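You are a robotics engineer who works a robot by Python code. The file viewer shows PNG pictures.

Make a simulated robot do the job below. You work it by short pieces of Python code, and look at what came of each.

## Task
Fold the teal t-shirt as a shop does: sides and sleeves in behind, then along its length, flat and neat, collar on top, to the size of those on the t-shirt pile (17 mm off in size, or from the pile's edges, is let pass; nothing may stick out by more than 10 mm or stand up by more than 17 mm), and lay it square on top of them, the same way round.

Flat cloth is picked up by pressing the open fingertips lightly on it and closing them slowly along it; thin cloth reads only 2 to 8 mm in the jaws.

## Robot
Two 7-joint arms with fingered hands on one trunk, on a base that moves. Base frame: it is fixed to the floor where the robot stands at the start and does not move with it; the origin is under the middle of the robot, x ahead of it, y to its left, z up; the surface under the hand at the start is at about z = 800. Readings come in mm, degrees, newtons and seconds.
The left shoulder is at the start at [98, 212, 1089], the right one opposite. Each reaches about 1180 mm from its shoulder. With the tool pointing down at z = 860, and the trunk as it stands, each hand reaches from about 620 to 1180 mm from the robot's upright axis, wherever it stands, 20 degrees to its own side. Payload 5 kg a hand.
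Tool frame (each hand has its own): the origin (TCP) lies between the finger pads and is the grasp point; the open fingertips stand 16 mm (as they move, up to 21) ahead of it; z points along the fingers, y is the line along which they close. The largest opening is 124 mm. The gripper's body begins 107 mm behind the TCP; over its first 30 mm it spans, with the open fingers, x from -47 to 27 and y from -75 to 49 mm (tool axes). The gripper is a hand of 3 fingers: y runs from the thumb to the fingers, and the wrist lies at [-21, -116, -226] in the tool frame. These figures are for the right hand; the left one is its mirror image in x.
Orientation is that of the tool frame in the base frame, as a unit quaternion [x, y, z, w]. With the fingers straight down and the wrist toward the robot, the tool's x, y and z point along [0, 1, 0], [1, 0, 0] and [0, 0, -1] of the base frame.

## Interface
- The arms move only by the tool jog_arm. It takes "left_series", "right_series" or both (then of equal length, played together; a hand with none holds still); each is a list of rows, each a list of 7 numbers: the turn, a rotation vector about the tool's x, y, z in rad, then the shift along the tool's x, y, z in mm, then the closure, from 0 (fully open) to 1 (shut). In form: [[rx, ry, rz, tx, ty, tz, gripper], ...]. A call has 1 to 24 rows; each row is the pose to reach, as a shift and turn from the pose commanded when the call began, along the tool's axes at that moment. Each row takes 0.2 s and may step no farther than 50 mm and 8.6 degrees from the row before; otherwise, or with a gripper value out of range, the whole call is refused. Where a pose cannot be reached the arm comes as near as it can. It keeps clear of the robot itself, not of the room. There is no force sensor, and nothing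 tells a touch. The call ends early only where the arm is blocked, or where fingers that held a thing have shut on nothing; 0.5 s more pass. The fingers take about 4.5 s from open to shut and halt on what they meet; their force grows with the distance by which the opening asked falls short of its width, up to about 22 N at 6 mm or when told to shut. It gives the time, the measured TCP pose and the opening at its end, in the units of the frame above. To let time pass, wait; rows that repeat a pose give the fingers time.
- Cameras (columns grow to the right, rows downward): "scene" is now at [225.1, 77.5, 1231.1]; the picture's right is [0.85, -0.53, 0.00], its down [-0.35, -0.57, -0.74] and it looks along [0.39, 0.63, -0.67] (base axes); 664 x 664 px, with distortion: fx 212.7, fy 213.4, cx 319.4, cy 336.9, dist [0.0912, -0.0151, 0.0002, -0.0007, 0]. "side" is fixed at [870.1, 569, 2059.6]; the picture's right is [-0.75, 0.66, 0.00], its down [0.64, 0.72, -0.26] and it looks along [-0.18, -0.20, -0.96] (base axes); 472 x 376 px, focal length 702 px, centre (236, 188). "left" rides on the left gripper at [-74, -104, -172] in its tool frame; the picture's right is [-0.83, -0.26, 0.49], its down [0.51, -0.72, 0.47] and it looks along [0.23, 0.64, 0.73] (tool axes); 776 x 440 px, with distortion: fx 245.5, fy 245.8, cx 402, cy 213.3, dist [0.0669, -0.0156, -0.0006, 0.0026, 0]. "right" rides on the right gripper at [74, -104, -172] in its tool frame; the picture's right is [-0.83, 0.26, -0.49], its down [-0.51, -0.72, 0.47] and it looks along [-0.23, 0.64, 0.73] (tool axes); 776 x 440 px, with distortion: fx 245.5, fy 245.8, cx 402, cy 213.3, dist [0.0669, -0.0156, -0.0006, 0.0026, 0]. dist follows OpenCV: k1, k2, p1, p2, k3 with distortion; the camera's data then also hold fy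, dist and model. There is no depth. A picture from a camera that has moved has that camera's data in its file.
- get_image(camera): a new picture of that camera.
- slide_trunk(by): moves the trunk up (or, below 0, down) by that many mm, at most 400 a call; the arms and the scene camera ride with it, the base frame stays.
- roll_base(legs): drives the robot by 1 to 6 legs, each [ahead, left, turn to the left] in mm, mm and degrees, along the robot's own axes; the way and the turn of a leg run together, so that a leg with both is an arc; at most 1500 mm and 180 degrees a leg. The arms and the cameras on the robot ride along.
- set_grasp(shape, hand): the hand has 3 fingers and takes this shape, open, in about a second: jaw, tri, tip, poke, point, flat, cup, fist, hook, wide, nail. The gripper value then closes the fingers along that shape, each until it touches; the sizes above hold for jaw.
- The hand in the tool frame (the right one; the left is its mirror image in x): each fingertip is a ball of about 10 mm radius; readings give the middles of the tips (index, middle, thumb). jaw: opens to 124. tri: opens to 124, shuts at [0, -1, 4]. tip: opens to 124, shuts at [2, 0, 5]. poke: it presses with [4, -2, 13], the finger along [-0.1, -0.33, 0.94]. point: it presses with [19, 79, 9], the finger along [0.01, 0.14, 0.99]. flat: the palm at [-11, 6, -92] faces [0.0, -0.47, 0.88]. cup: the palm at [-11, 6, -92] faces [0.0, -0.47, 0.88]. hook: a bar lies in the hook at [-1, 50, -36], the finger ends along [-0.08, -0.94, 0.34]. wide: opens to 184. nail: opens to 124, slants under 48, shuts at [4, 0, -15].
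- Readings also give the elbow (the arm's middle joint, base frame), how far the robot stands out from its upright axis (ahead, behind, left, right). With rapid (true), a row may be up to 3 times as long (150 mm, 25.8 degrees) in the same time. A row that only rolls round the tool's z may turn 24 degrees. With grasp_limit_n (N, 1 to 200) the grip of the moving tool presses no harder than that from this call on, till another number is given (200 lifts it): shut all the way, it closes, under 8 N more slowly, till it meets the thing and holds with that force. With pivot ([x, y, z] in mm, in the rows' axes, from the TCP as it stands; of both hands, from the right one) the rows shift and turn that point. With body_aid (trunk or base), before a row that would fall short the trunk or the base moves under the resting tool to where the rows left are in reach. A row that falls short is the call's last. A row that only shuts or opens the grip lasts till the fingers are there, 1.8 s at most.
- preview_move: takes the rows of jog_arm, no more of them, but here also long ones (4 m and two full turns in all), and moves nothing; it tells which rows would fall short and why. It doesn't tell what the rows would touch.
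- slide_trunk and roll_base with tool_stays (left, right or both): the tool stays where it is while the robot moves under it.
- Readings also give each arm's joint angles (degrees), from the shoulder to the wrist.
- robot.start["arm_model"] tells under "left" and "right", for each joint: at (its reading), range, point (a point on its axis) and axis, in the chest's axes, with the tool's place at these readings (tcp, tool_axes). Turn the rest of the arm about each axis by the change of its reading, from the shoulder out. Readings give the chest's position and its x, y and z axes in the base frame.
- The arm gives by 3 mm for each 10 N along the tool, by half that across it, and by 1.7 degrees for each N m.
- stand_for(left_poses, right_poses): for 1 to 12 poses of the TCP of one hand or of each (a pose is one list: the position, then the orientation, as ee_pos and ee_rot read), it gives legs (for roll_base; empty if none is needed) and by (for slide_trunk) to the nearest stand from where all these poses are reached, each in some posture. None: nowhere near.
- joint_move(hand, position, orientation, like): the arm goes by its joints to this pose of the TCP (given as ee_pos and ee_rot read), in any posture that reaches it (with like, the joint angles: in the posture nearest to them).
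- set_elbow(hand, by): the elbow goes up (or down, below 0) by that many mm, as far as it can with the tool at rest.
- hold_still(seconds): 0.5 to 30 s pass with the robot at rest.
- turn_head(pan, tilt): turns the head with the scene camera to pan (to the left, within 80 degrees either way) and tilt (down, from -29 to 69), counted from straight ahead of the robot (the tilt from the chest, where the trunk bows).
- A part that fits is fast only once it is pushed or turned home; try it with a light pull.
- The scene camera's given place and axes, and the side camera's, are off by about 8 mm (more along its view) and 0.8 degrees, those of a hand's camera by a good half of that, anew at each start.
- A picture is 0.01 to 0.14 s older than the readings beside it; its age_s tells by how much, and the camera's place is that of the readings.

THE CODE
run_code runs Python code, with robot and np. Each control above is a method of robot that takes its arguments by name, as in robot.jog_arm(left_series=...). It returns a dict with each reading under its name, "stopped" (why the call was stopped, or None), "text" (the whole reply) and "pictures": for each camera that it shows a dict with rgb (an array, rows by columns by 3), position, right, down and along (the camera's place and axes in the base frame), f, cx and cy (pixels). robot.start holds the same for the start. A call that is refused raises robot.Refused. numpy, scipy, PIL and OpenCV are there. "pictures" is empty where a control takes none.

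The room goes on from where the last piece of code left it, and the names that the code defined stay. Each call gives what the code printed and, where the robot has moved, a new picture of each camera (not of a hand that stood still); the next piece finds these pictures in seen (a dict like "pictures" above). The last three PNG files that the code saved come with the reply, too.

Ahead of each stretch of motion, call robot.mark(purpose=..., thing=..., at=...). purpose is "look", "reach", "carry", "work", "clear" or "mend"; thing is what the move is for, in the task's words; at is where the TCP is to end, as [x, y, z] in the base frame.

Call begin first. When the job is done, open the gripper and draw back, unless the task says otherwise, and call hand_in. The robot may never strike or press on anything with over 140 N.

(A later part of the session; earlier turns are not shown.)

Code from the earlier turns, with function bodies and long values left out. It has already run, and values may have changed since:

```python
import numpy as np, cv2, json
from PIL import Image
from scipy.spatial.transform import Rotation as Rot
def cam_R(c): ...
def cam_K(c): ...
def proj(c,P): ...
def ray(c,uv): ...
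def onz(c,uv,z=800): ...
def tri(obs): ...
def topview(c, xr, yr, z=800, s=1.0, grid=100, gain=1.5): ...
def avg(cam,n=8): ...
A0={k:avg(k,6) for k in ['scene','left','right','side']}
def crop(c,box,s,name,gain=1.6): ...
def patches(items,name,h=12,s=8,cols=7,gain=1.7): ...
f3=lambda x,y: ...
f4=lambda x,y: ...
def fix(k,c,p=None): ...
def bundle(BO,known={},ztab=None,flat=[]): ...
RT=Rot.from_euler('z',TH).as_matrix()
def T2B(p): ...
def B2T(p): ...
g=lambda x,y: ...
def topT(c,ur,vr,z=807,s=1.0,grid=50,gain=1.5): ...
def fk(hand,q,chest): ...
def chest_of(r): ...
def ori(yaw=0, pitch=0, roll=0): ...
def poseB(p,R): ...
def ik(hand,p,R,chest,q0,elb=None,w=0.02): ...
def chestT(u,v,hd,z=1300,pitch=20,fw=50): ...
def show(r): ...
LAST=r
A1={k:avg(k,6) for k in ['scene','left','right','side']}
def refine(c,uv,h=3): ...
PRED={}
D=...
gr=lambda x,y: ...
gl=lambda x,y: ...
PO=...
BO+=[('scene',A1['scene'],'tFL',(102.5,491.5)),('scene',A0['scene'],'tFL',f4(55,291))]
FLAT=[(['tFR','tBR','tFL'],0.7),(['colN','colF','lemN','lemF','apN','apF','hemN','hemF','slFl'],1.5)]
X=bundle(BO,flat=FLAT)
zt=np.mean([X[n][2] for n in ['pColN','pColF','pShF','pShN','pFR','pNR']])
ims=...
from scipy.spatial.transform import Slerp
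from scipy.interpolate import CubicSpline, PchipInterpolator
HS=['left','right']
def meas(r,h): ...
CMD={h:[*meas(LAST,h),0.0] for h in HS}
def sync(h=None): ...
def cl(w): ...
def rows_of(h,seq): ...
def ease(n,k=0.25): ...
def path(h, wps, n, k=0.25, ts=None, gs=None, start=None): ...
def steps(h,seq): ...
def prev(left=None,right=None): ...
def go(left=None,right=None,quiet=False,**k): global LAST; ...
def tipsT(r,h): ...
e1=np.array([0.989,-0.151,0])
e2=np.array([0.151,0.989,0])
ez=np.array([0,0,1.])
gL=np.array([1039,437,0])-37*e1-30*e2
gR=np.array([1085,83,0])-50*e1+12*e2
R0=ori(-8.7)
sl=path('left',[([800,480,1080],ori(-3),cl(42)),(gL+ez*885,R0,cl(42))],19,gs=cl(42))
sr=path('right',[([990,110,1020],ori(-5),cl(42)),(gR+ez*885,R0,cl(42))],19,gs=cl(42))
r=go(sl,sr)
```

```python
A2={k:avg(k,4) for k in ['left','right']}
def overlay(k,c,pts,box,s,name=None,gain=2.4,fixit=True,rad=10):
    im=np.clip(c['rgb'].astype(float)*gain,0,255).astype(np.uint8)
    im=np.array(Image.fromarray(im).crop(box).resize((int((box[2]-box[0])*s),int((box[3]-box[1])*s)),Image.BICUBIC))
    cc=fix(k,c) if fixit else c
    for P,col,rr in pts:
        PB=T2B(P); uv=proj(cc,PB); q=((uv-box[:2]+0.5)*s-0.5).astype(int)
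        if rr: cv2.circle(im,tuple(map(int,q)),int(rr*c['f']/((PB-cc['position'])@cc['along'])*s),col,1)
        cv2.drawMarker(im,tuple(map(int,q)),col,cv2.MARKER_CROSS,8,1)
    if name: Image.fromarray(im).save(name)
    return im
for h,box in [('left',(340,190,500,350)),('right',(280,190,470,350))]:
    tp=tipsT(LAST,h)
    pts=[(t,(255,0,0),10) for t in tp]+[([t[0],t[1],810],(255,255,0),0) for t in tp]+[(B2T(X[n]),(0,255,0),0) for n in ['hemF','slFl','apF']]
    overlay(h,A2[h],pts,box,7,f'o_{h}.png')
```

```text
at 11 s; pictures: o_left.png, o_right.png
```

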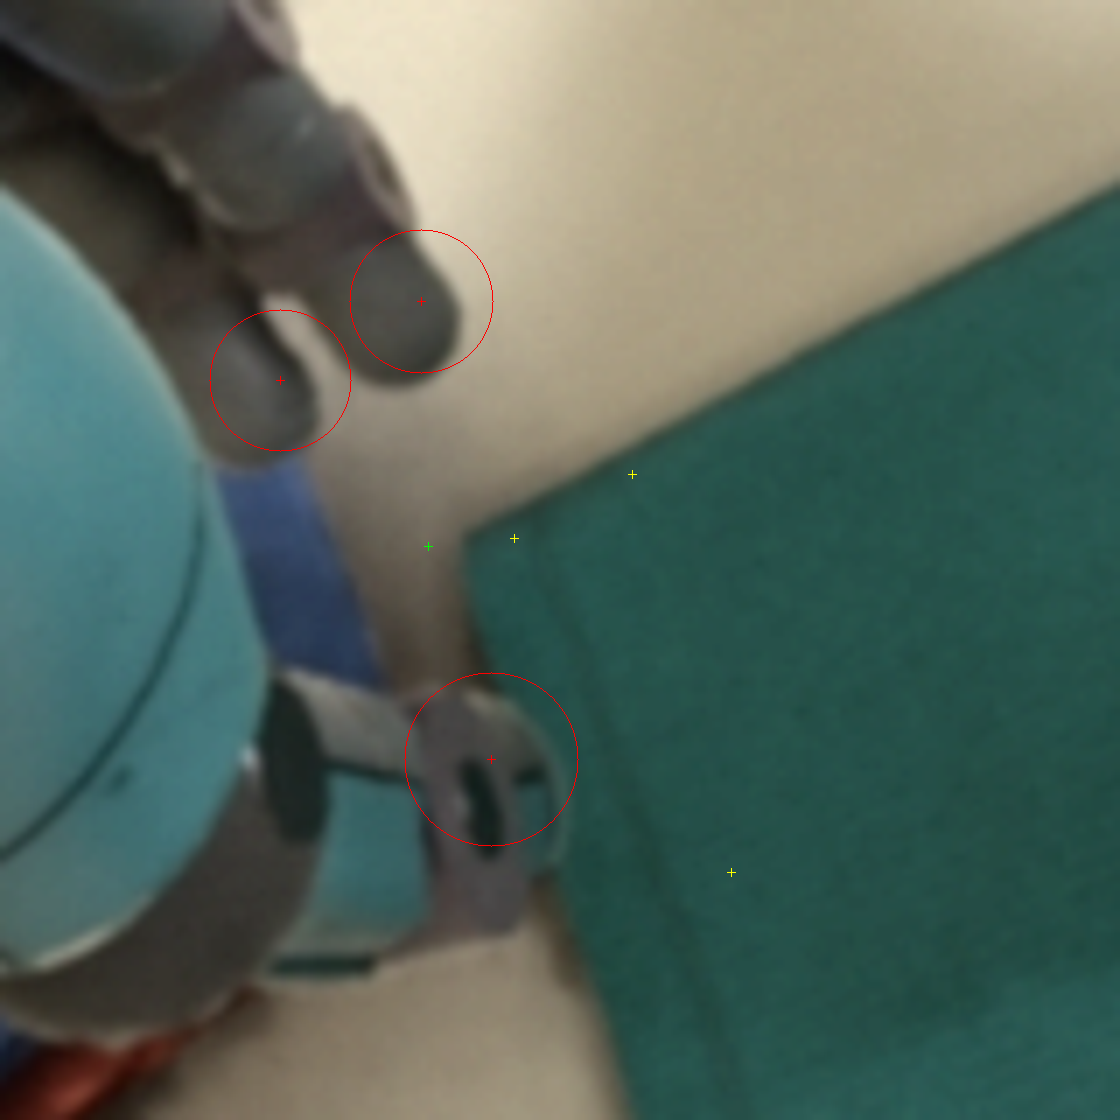

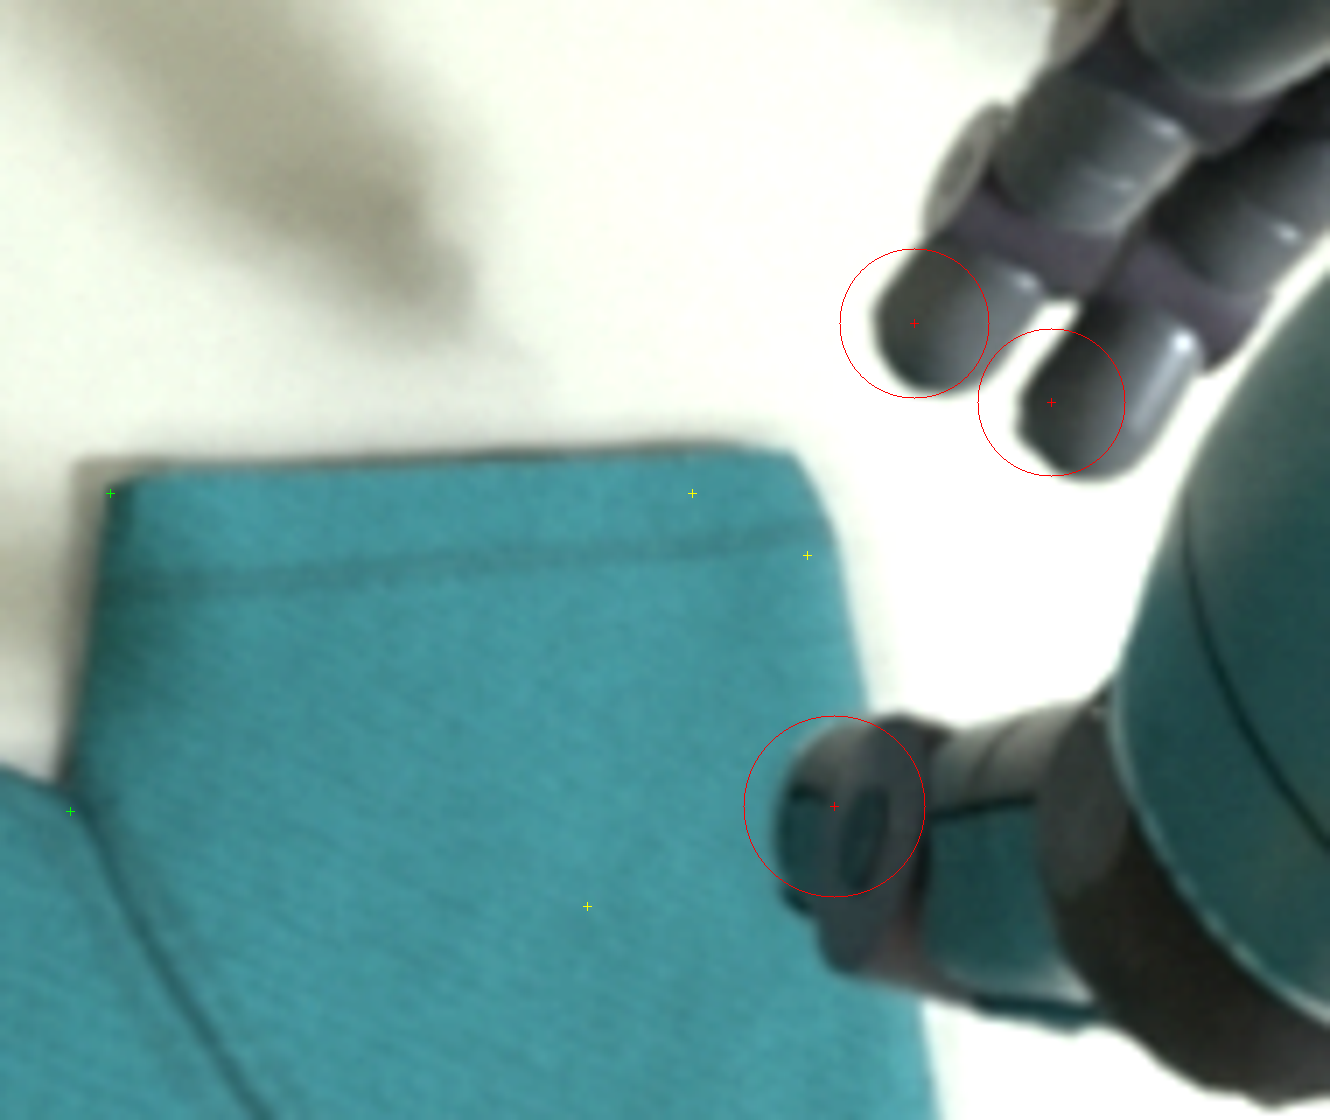

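```python
gL=gL-3*e1-2*e2; gR=gR+3*e2
robot.mark(purpose='reach',thing='teal t-shirt',at=list(T2B(gL+ez*823)))
r=go(path('left',[(gL+ez*823,R0,cl(42))],5,k=0.4),path('right',[(gR+ez*823,R0,cl(42))],5,k=0.4))
for h in HS: print(h,tipsT(r,h).round(1).tolist())
```

```text
t 12.2 stopped: None
  left [995.4 410.7 823.3] err [ 0.8 -0.7  0.3] [0.  0.2 0.2] w 41.4 elb [ 546.  539. 1321.] q [-52.0, 139.0, 38.0, 80.0, 85.0, -16.0, 36.0] tips [[-8.1, 30.7, 5.3], [15.3, 30.8, 4.6], [0.1, -32.1, 3.6]]
  right [1037.4  105.5  822.9] err [-0.4  0.2 -0.1] [ 0.1  0.2 -0.2] w 41.4 elb [ 684. -271. 1088.] q [92.0, 16.0, -80.0, 74.0, 32.0, -76.0, 76.0] tips [[7.4, 30.6, 4.9], [-14.8, 30.7, 4.6], [0.3, -32.1, 3.7]]
left [[1024.5, 398.2, 817.9], [1028.1, 421.3, 818.6], [963.6, 415.5, 819.8]]
right [[1068.7, 108.1, 817.9], [1065.4, 86.2, 818.1], [1005.7, 110.8, 819.3]]
at 12 s; pictures: scene, right, left, side
```

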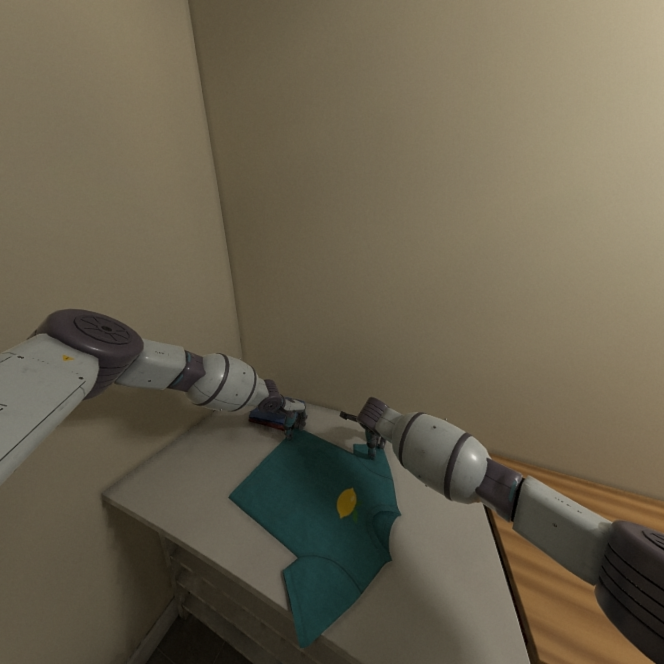

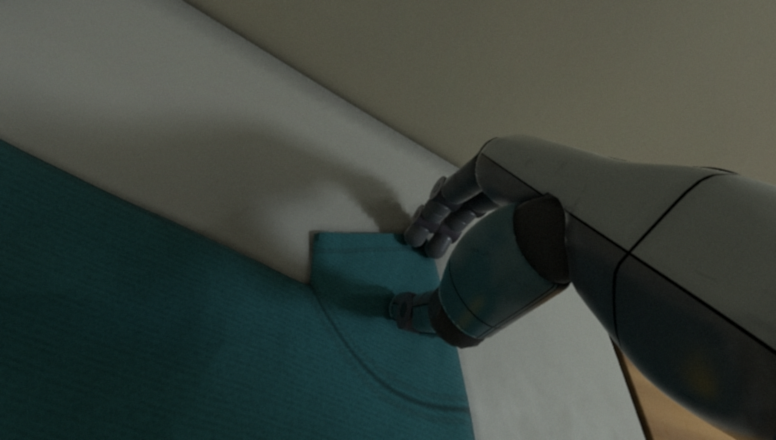

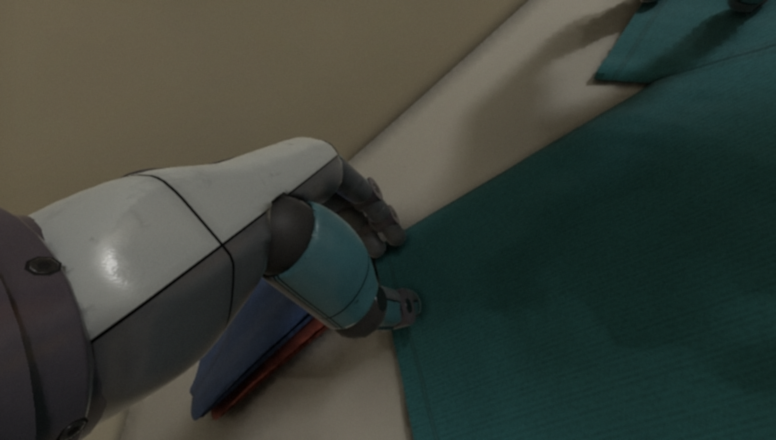

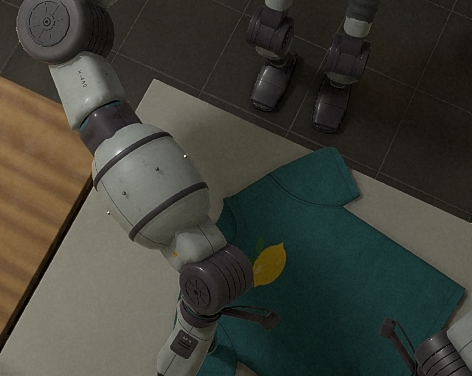

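```python
r=go(path('left',[(gL+ez*817,R0,cl(42))],2,k=0),path('right',[(gR+ez*817,R0,cl(42))],2,k=0))
for h in HS: print(h,tipsT(r,h).round(1).tolist())
def zoom2(name='z.png',gain=2.6,boxes=None):
    ims=[]
    for h,box in (boxes or [('left',(330,180,500,350)),('right',(300,180,470,350))]):
        ims.append(overlay(h,avg(h,3),[],box,4.4,gain=gain))
    Image.fromarray(np.hstack(ims)).save(name)
zoom2()
```

```text
t 13.0 stopped: None
  left [993.8 410.7 817.6] err [-0.8 -0.7  0.6] [0.  0.2 0.3] w 41.4 elb [ 548.  537. 1318.] q [-53.0, 139.0, 38.0, 79.0, 84.0, -15.0, 37.0] tips [[-8.1, 30.7, 5.3], [15.3, 30.8, 4.6], [0.1, -32.1, 3.6]]
  right [1037.4  105.5  819.3] err [-0.4  0.2  2.3] [ 0.4  0.1 -0.2] w 41.7 elb [ 682. -270. 1086.] q [92.0, 16.0, -80.0, 74.0, 32.0, -75.0, 76.0] tips [[7.8, 31.1, 5.6], [-14.8, 30.7, 4.6], [0.3, -32.1, 3.7]]
left [[1022.9, 398.2, 812.2], [1026.5, 421.3, 812.9], [962.0, 415.5, 814.1]]
right [[1069.3, 108.5, 813.7], [1065.4, 86.2, 814.5], [1005.7, 110.8, 815.7]]
at 13 s; pictures: scene, right, left, side, z.png
```

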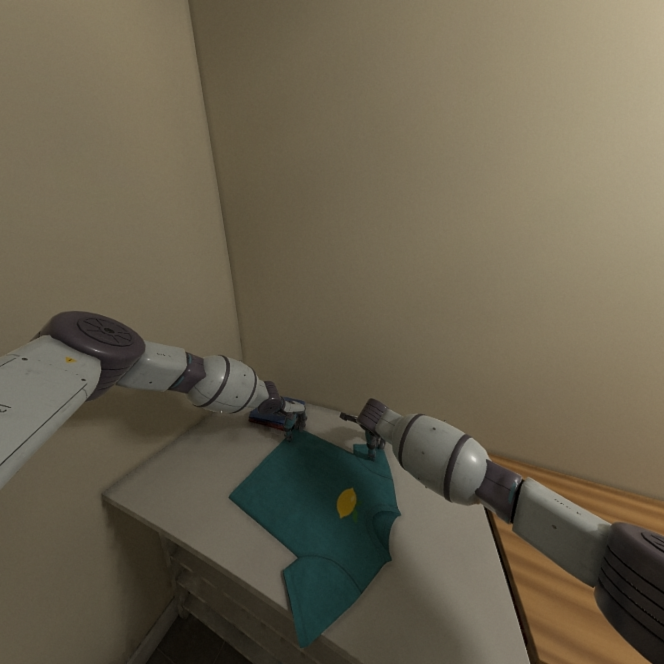

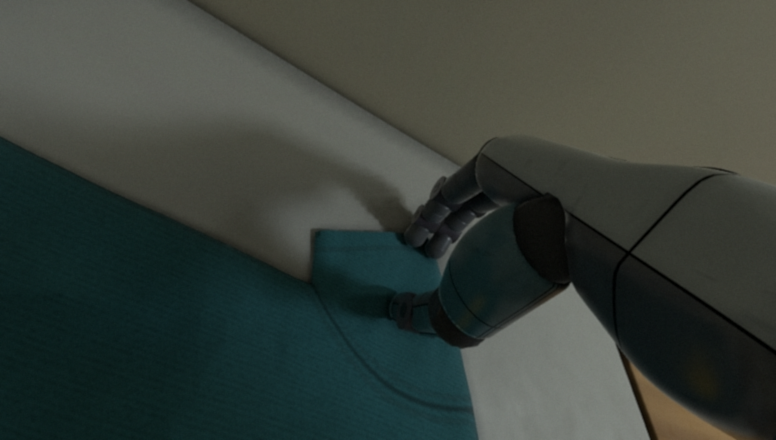

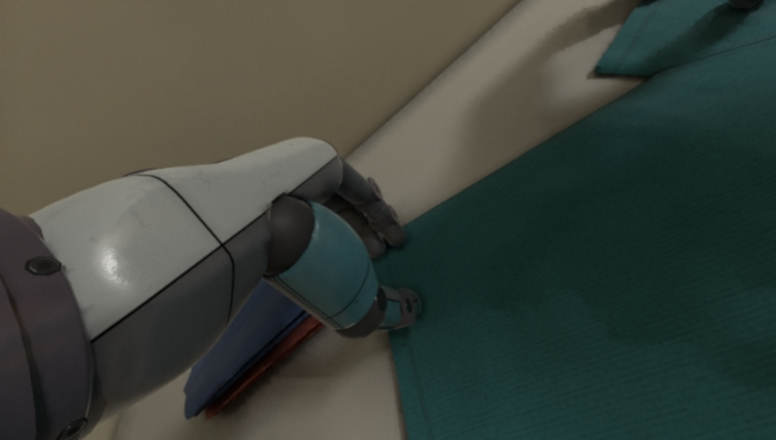

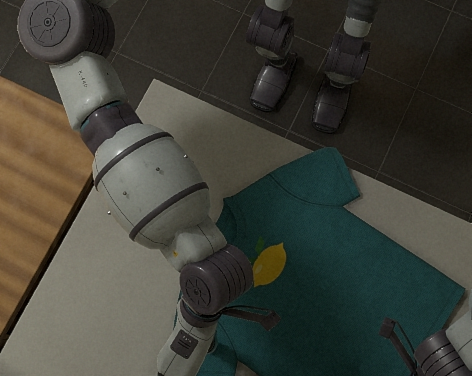

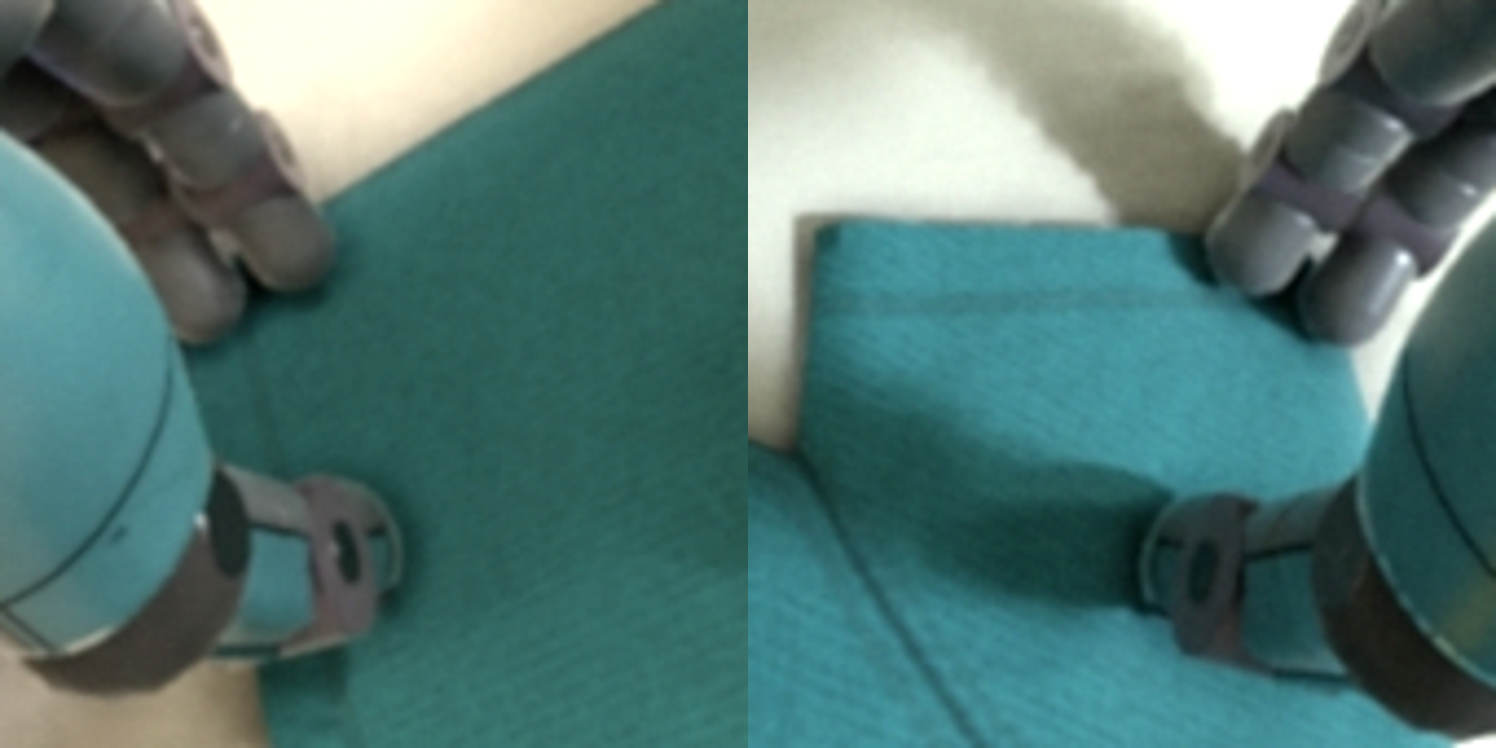

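```python
R1=ori(-8.7,1.0)
r=go(path('left',[(gL+ez*814,R1,cl(42))],1,k=0),path('right',[(gR+ez*816.5,R1,cl(42))],1,k=0))
zl=814
if meas(r,'left')[0][2]-zl<1.8:
    zl=811.5; r=go(path('left',[(gL+ez*zl,R1,cl(42))],1,k=0))
robot.mark(purpose='work',thing='teal t-shirt',at=list(T2B(gL-19*e1+ez*zl)))
sl=path('left',[(gL-19*e1+ez*zl,R1,1.0)],10,k=0); sr=path('right',[(gR-19*e1+ez*816.5,R1,1.0)],10,k=0)
r=go(sl+sl[-1:]*2,sr+sr[-1:]*2)
zoom2()
```

```text
t 13.7 stopped: None
  left [993.9 410.4 816. ] err [-0.7 -0.9  2. ] [-0.1  0.1 -0. ] w 41.7 elb [ 546.  540. 1316.] q [-53.0, 138.0, 38.0, 80.0, 81.0, -14.0, 40.0] tips [[-8.1, 30.7, 5.3], [15.3, 30.8, 4.6], [0.1, -32.1, 3.6]]
  right [1037.4  105.6  819.2] err [-0.4  0.2  2.7] [ 0.2  0.4 -0.2] w 41.7 elb [ 683. -270. 1085.] q [92.0, 16.0, -81.0, 74.0, 31.0, -75.0, 77.0] tips [[8.6, 30.0, 5.0], [-14.8, 30.7, 4.6], [0.3, -32.1, 3.7]]
t 16.6 stopped: None
  left [975.5 413.6 815.7] err [-0.3 -0.7  1.7] [-0.1  0.1 -0. ] w 5.7 elb [ 531.  554. 1316.] q [-52.0, 136.0, 38.0, 83.0, 74.0, -15.0, 45.0] tips [[-7.8, 10.0, 4.0], [16.2, 7.6, 2.3], [0.6, -1.0, -1.2]]
  right [1018.   108.1  818. ] err [-1.  -0.1  1.5] [ 0.3  0.3 -0.2] w 4.8 elb [ 680. -279. 1083.] q [91.0, 17.0, -82.0, 77.0, 31.0, -77.0, 79.0] tips [[8.9, 8.1, 3.2], [-15.2, 9.4, 3.3], [0.4, -3.0, 0.4]]
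at 17 s; pictures: scene, right, left, side, z.png
```

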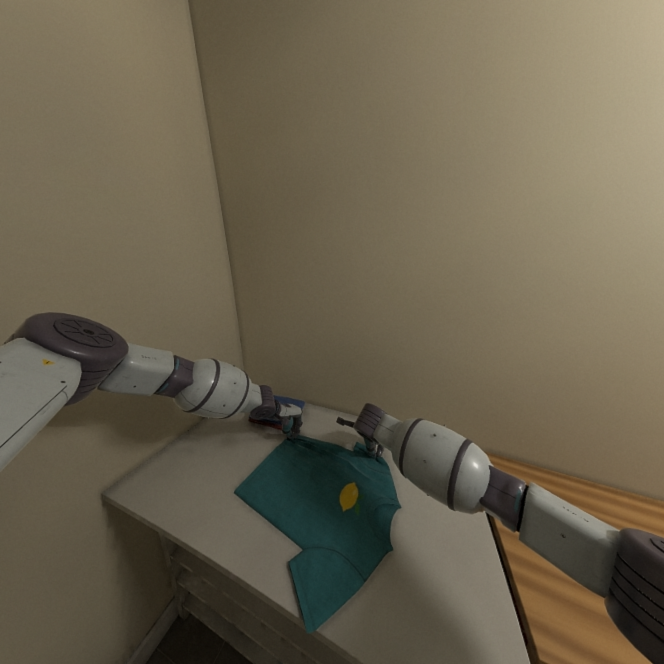

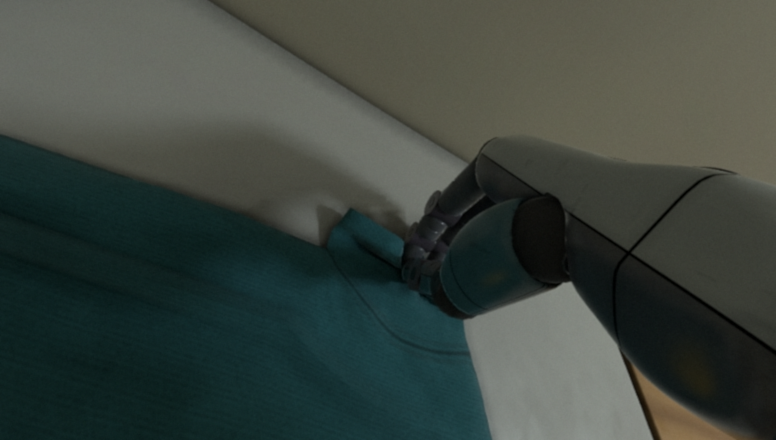

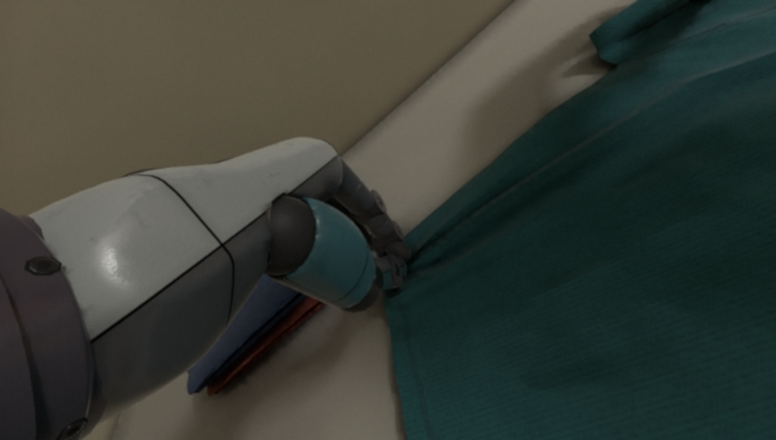

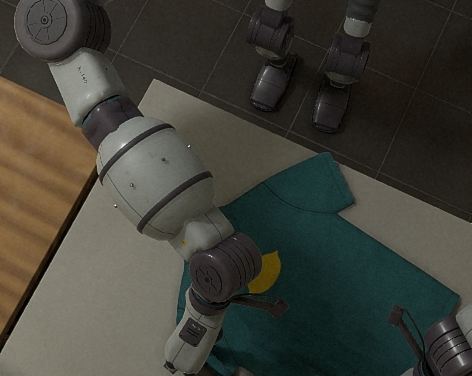

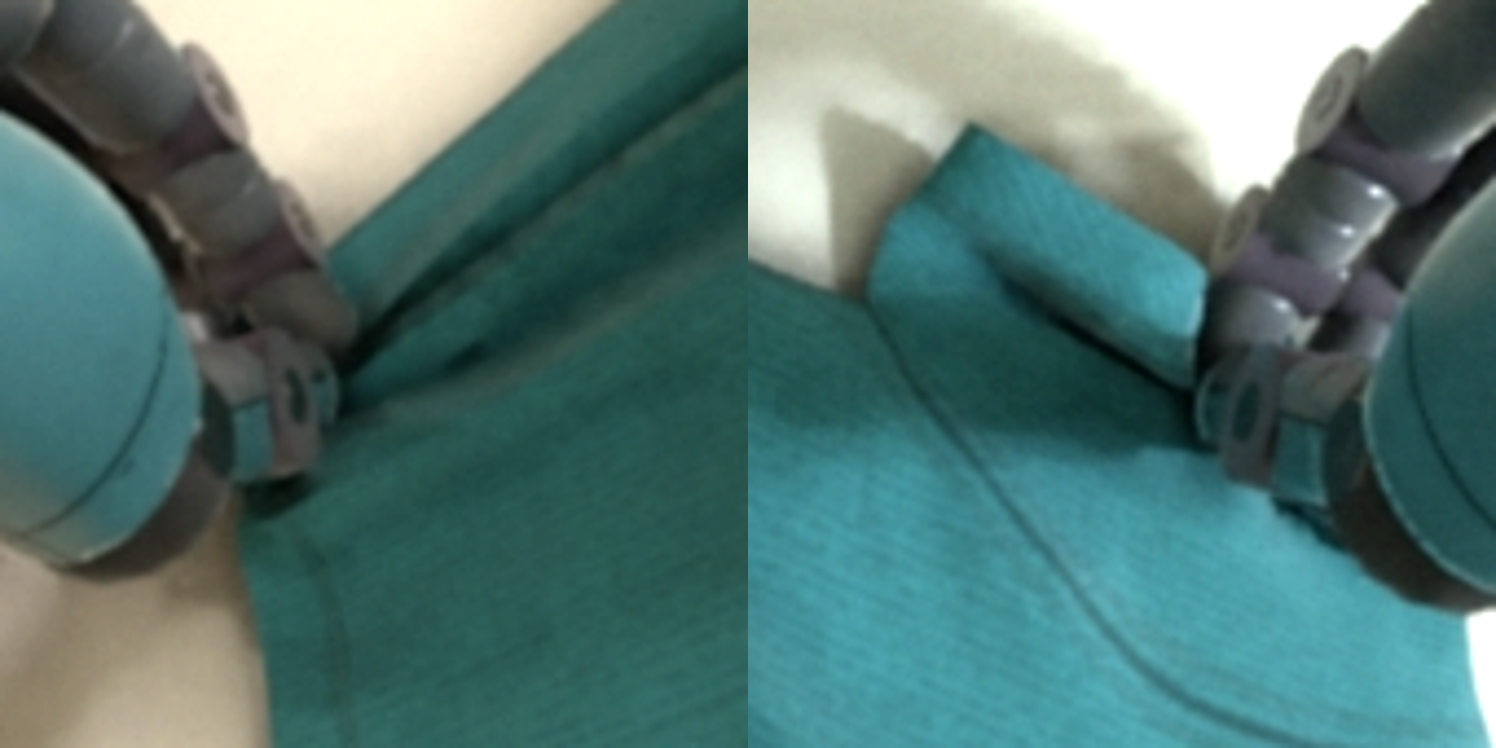

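```python
def pair(leftP,yaws,phis,pitches,lat=88,lon=296):
    sl=[];sr=[]
    for p,y,f,pt in zip(leftP,yaws,phis,pitches):
        d=Rot.from_euler('z',y,degrees=True).apply([lat*np.cos(np.radians(f)),-lon,lat*np.sin(np.radians(f))])
        sl.append((np.array(p),ori(y,pt),1.0)); sr.append((np.array(p)+d,ori(y,pt),1.0))
    return sl,sr
n=22; s=ease(n,0.25)
ts=[0,0.22,0.6,1]
LP=PchipInterpolator(ts,[[975.8,414.3,815],[992,392,880],[1055,355,1060],[1110,345,1218]])(s)
sl,sr=pair(LP,np.interp(s,[0,0.6,1],[-8.7,0,0]),np.interp(s,[0,0.35,0.6,1],[1.6,70,88,90]),np.interp(s,[0,0.2,1],[1,1,15]))
print(CMD['right'][0],sr[0][0])
prev(sl,sr)
```

```text
[1019.024  108.254  816.5  ] [1019.37885178  107.20244538  824.58681553]
[(np.float64(30.9), np.float64(1.3)), (np.float64(33.7), np.float64(1.3))] every row is in reach
left fingertips at the last pose, as now bent (base frame): [[904.0, 743.0, 1217.0], [891.0, 764.0, 1218.0], [888.0, 746.0, 1219.0]]
right fingertips at the last pose, as now bent (base frame): [[1010.0, 485.0, 1304.0], [1021.0, 463.0, 1304.0], [1003.0, 472.0, 1305.0]]
at 17 s; pictures: scene, side
```

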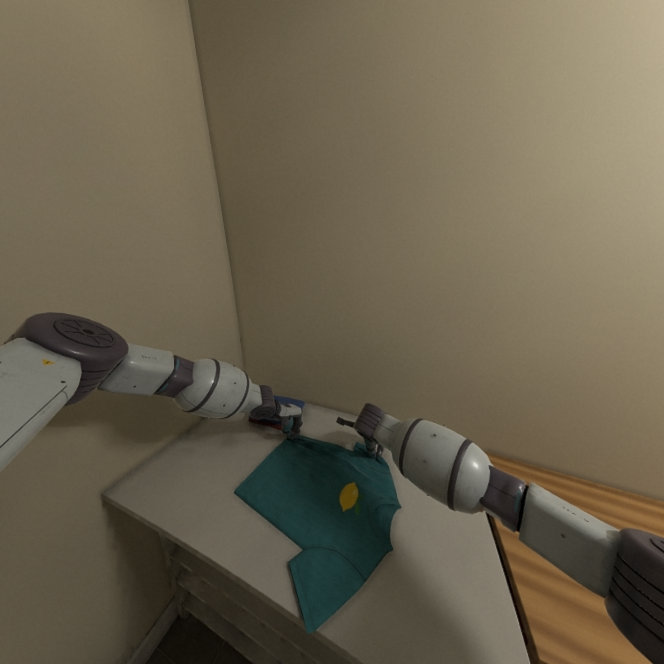

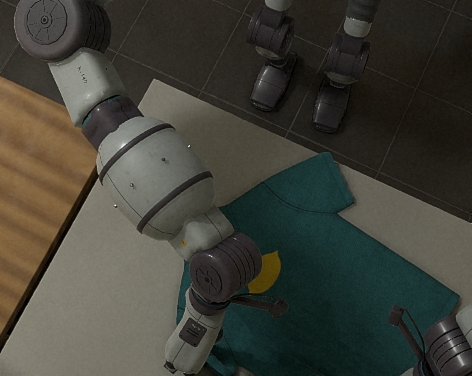

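```python
robot.mark(purpose='work',thing='teal t-shirt',at=list(T2B(sl[-1][0])))
r=go(sl,sr)
c=avg('scene',3); crop(c,(220,240,460,500),4.5,'s.png',2.0)
```

```text
t 19.1 stopped: stopped in row 7 (left hand): the held thing left the tool; the commanded pose is now the measured one
  left [997.8 386.5 900.4] err [-112.2   41.5 -317.6] [ 0.5 12.8 -5. ] w 0.0 elb [ 526.  551. 1359.] q [-46.0, 136.0, 40.0, 87.0, 73.0, -22.0, 50.0] tips [[-8.8, 8.0, 5.1], [15.2, 5.8, 4.2], [1.3, -6.7, 2.8]]
  right [1023.6   87.4  971.2] err [ -86.4   38.4 -334.8] [ 0.6 12.9 -4.8] w 4.2 elb [ 697. -316. 1156.] q [100.0, 22.0, -77.0, 86.0, 38.0, -84.0, 72.0] tips [[7.9, 7.9, 4.1], [-16.0, 8.9, 4.6], [0.4, -3.0, 0.4]]
t: 19.1
left_ee_pos: [771.4, 741.6, 900.4]
left_ee_rot: [0.59, 0.807, 0.015, 0.012]
left_width: 0.0
left_shape: jaw
left_fingertips: [[-8.8, 8.0, 5.1], [15.2, 5.8, 4.2], [1.3, -6.7, 2.8]]
left_joint angles: [-45.8, 136.5, 40.0, 86.6, 73.4, -22.4, 50.2]
left_elbow: [272.9, 711.0, 1358.9]
right_ee_pos: [910.6, 475.6, 971.2]
right_ee_rot: [0.589, 0.808, 0.015, 0.01]
right_width: 4.2
right_shape: jaw
right_fingertips: [[7.9, 7.9, 4.1], [-16.0, 8.9, 4.6], [0.4, -3.0, 0.4]]
right_joint angles: [100.1, 21.5, -77.4, 86.0, 38.5, -83.5, 72.4]
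right_elbow: [765.0, -23.0, 1156.0]
left joints allow a turn about the tool's z of: [0.0, -90.0]
right joints allow a turn about the tool's z of: [120.0, -150.0]
trunk travel left (down, up): [-458.0, 106.0]
robot x, y, heading: [148.9, 49.8, 27.8]
stands out: [940.0, 260.0, 620.0, 440.0]
chest position: [190.2, 73.9, 1273.7]
chest axes: [[0.8025, 0.4231, -0.4207], [-0.4664, 0.8846, 0.0001], [0.3721, 0.1961, 0.9072]]
head pan, tilt: [18.1, 18.0]
stopped in row 7 (left hand): the held thing left the tool; the commanded pose is now the measured one
at 21 s; pictures: scene, right, left, side, s.png
```

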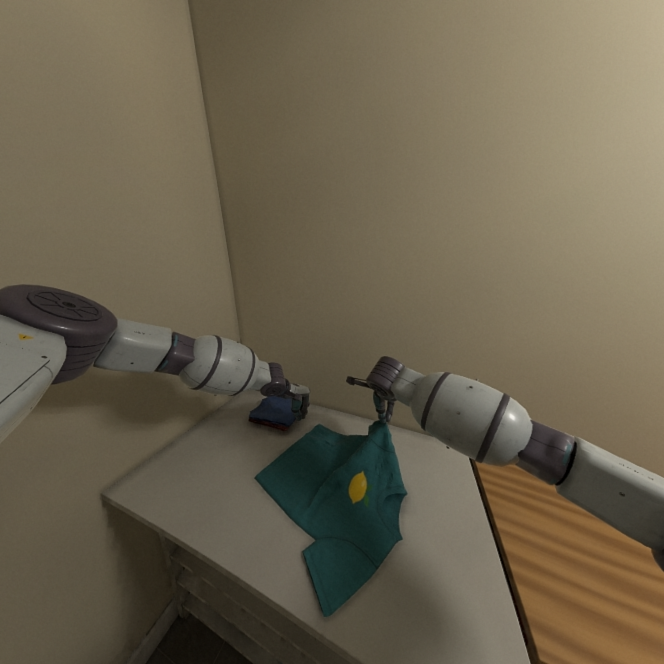

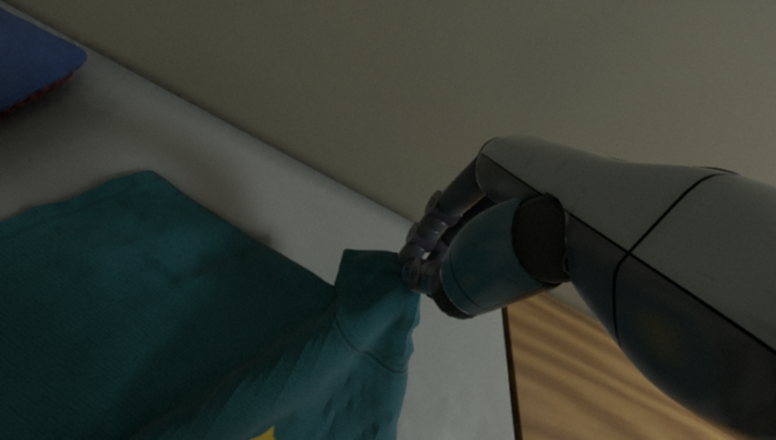

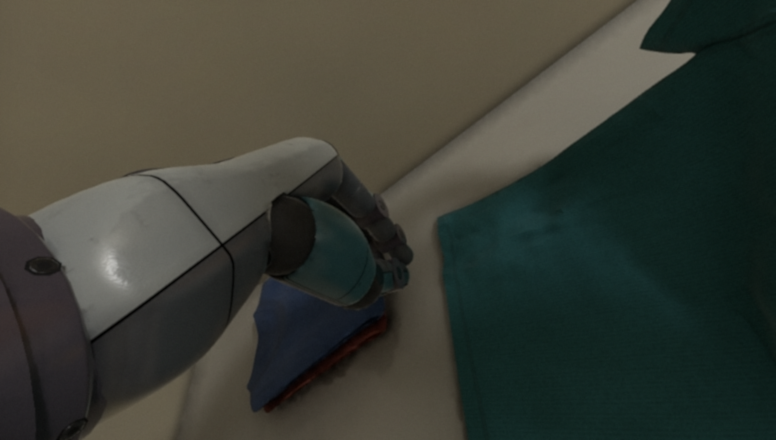

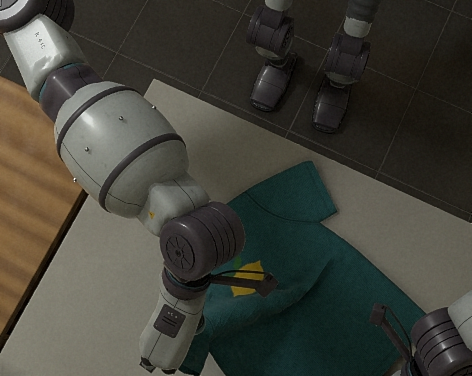

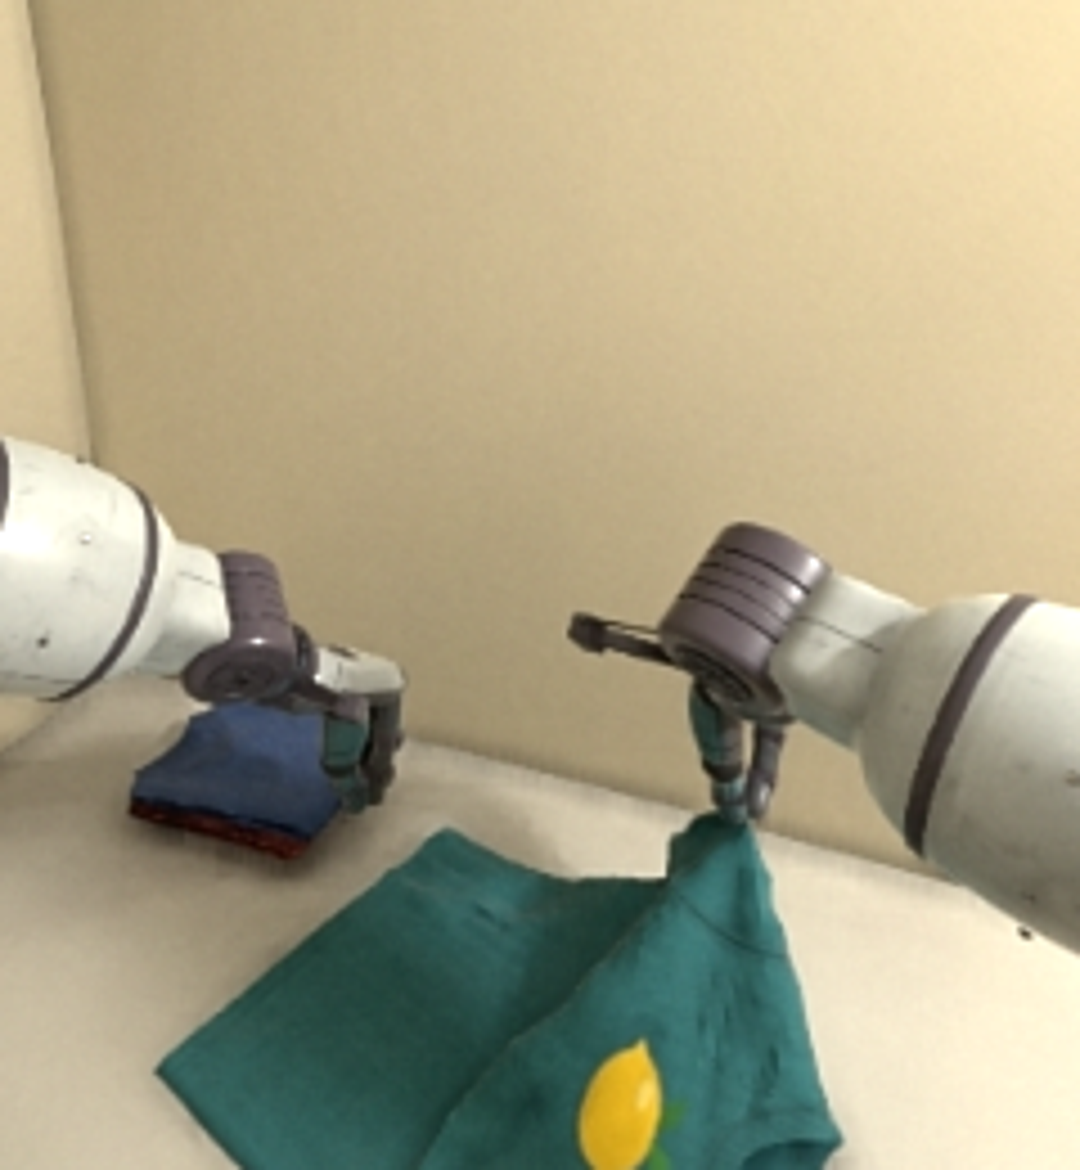

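```python
sync()
A3={k:avg(k,5) for k in ['scene','left','right','side']}
crop(A3['right'],(280,190,500,400),5.5,'a.png',3.2)
crop(A3['scene'],(240,390,440,630),5,'b.png',2.4)
crop(A3['left'],(360,0,776,440),2.6,'c.png',3.0)
```

```text
at 22 s; pictures: a.png, b.png, c.png
```

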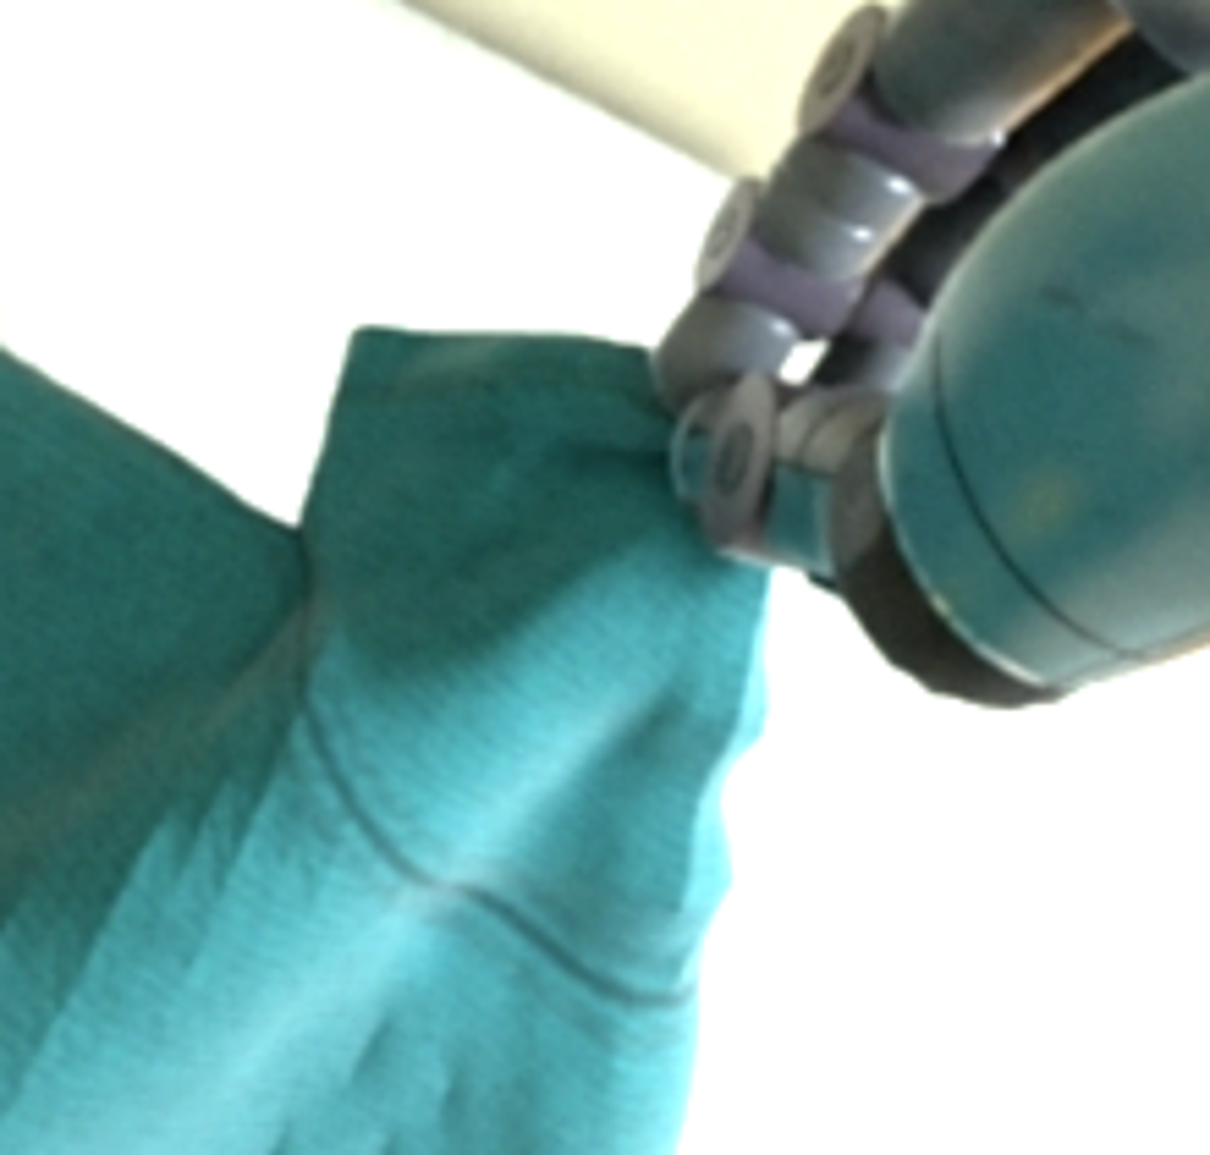

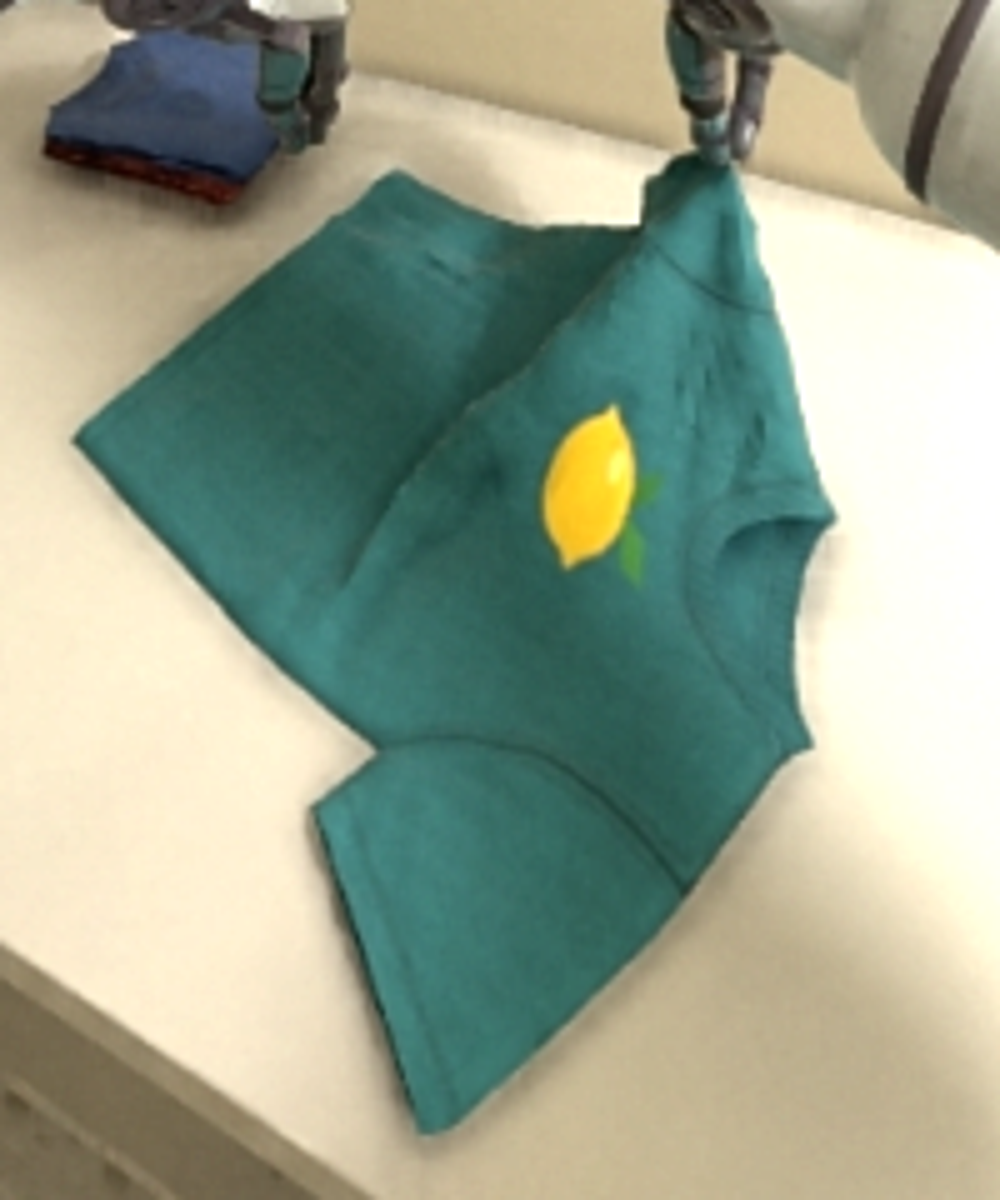

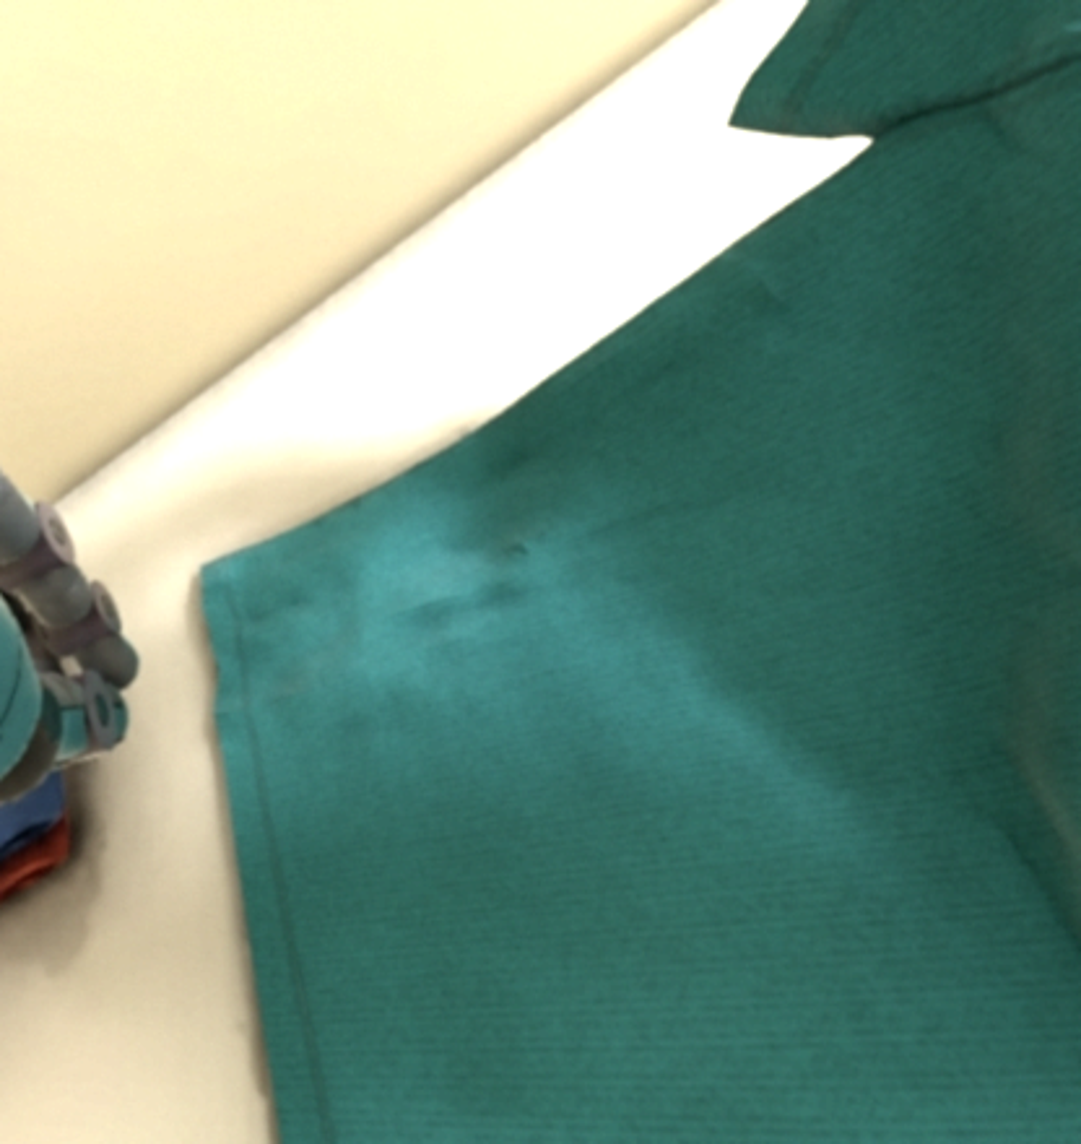

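```python
cL=fix('left',A3['left'])
fc=lambda x,y:((x+.5)/2.6-.5+360,(y+.5)/2.6-.5)
for n,uv in dict(corner=fc(201,568),hem=fc(250,950),side=fc(400,475)).items(): print(n,B2T(onz(cL,uv,808)).round(1))
fr=(152,170)
print(B2T(tri([(cL,fc(201,568)),(fix('right',A3['right']),fr)])[0]))
print('armpit',B2T(tri([(cL,fc(873,140)),(fix('right',A3['right']),((300+.5)/5.5-.5+280,(528+.5)/5.5-.5+190))])[0]))
Image.fromarray(topT(cL,(700,1200),(50,550),808,2,50,2.6)).save('t.png')
```

```text
corner [1087.6  346.5  808. ]
hem [930.5 403.  808. ]
side [1067.6  245.8  808. ]
[1093.70397634  348.74546579  806.7043578 ]
armpit [1014.58937722  127.4820637   892.24040414]
at 22 s; pictures: t.png
```

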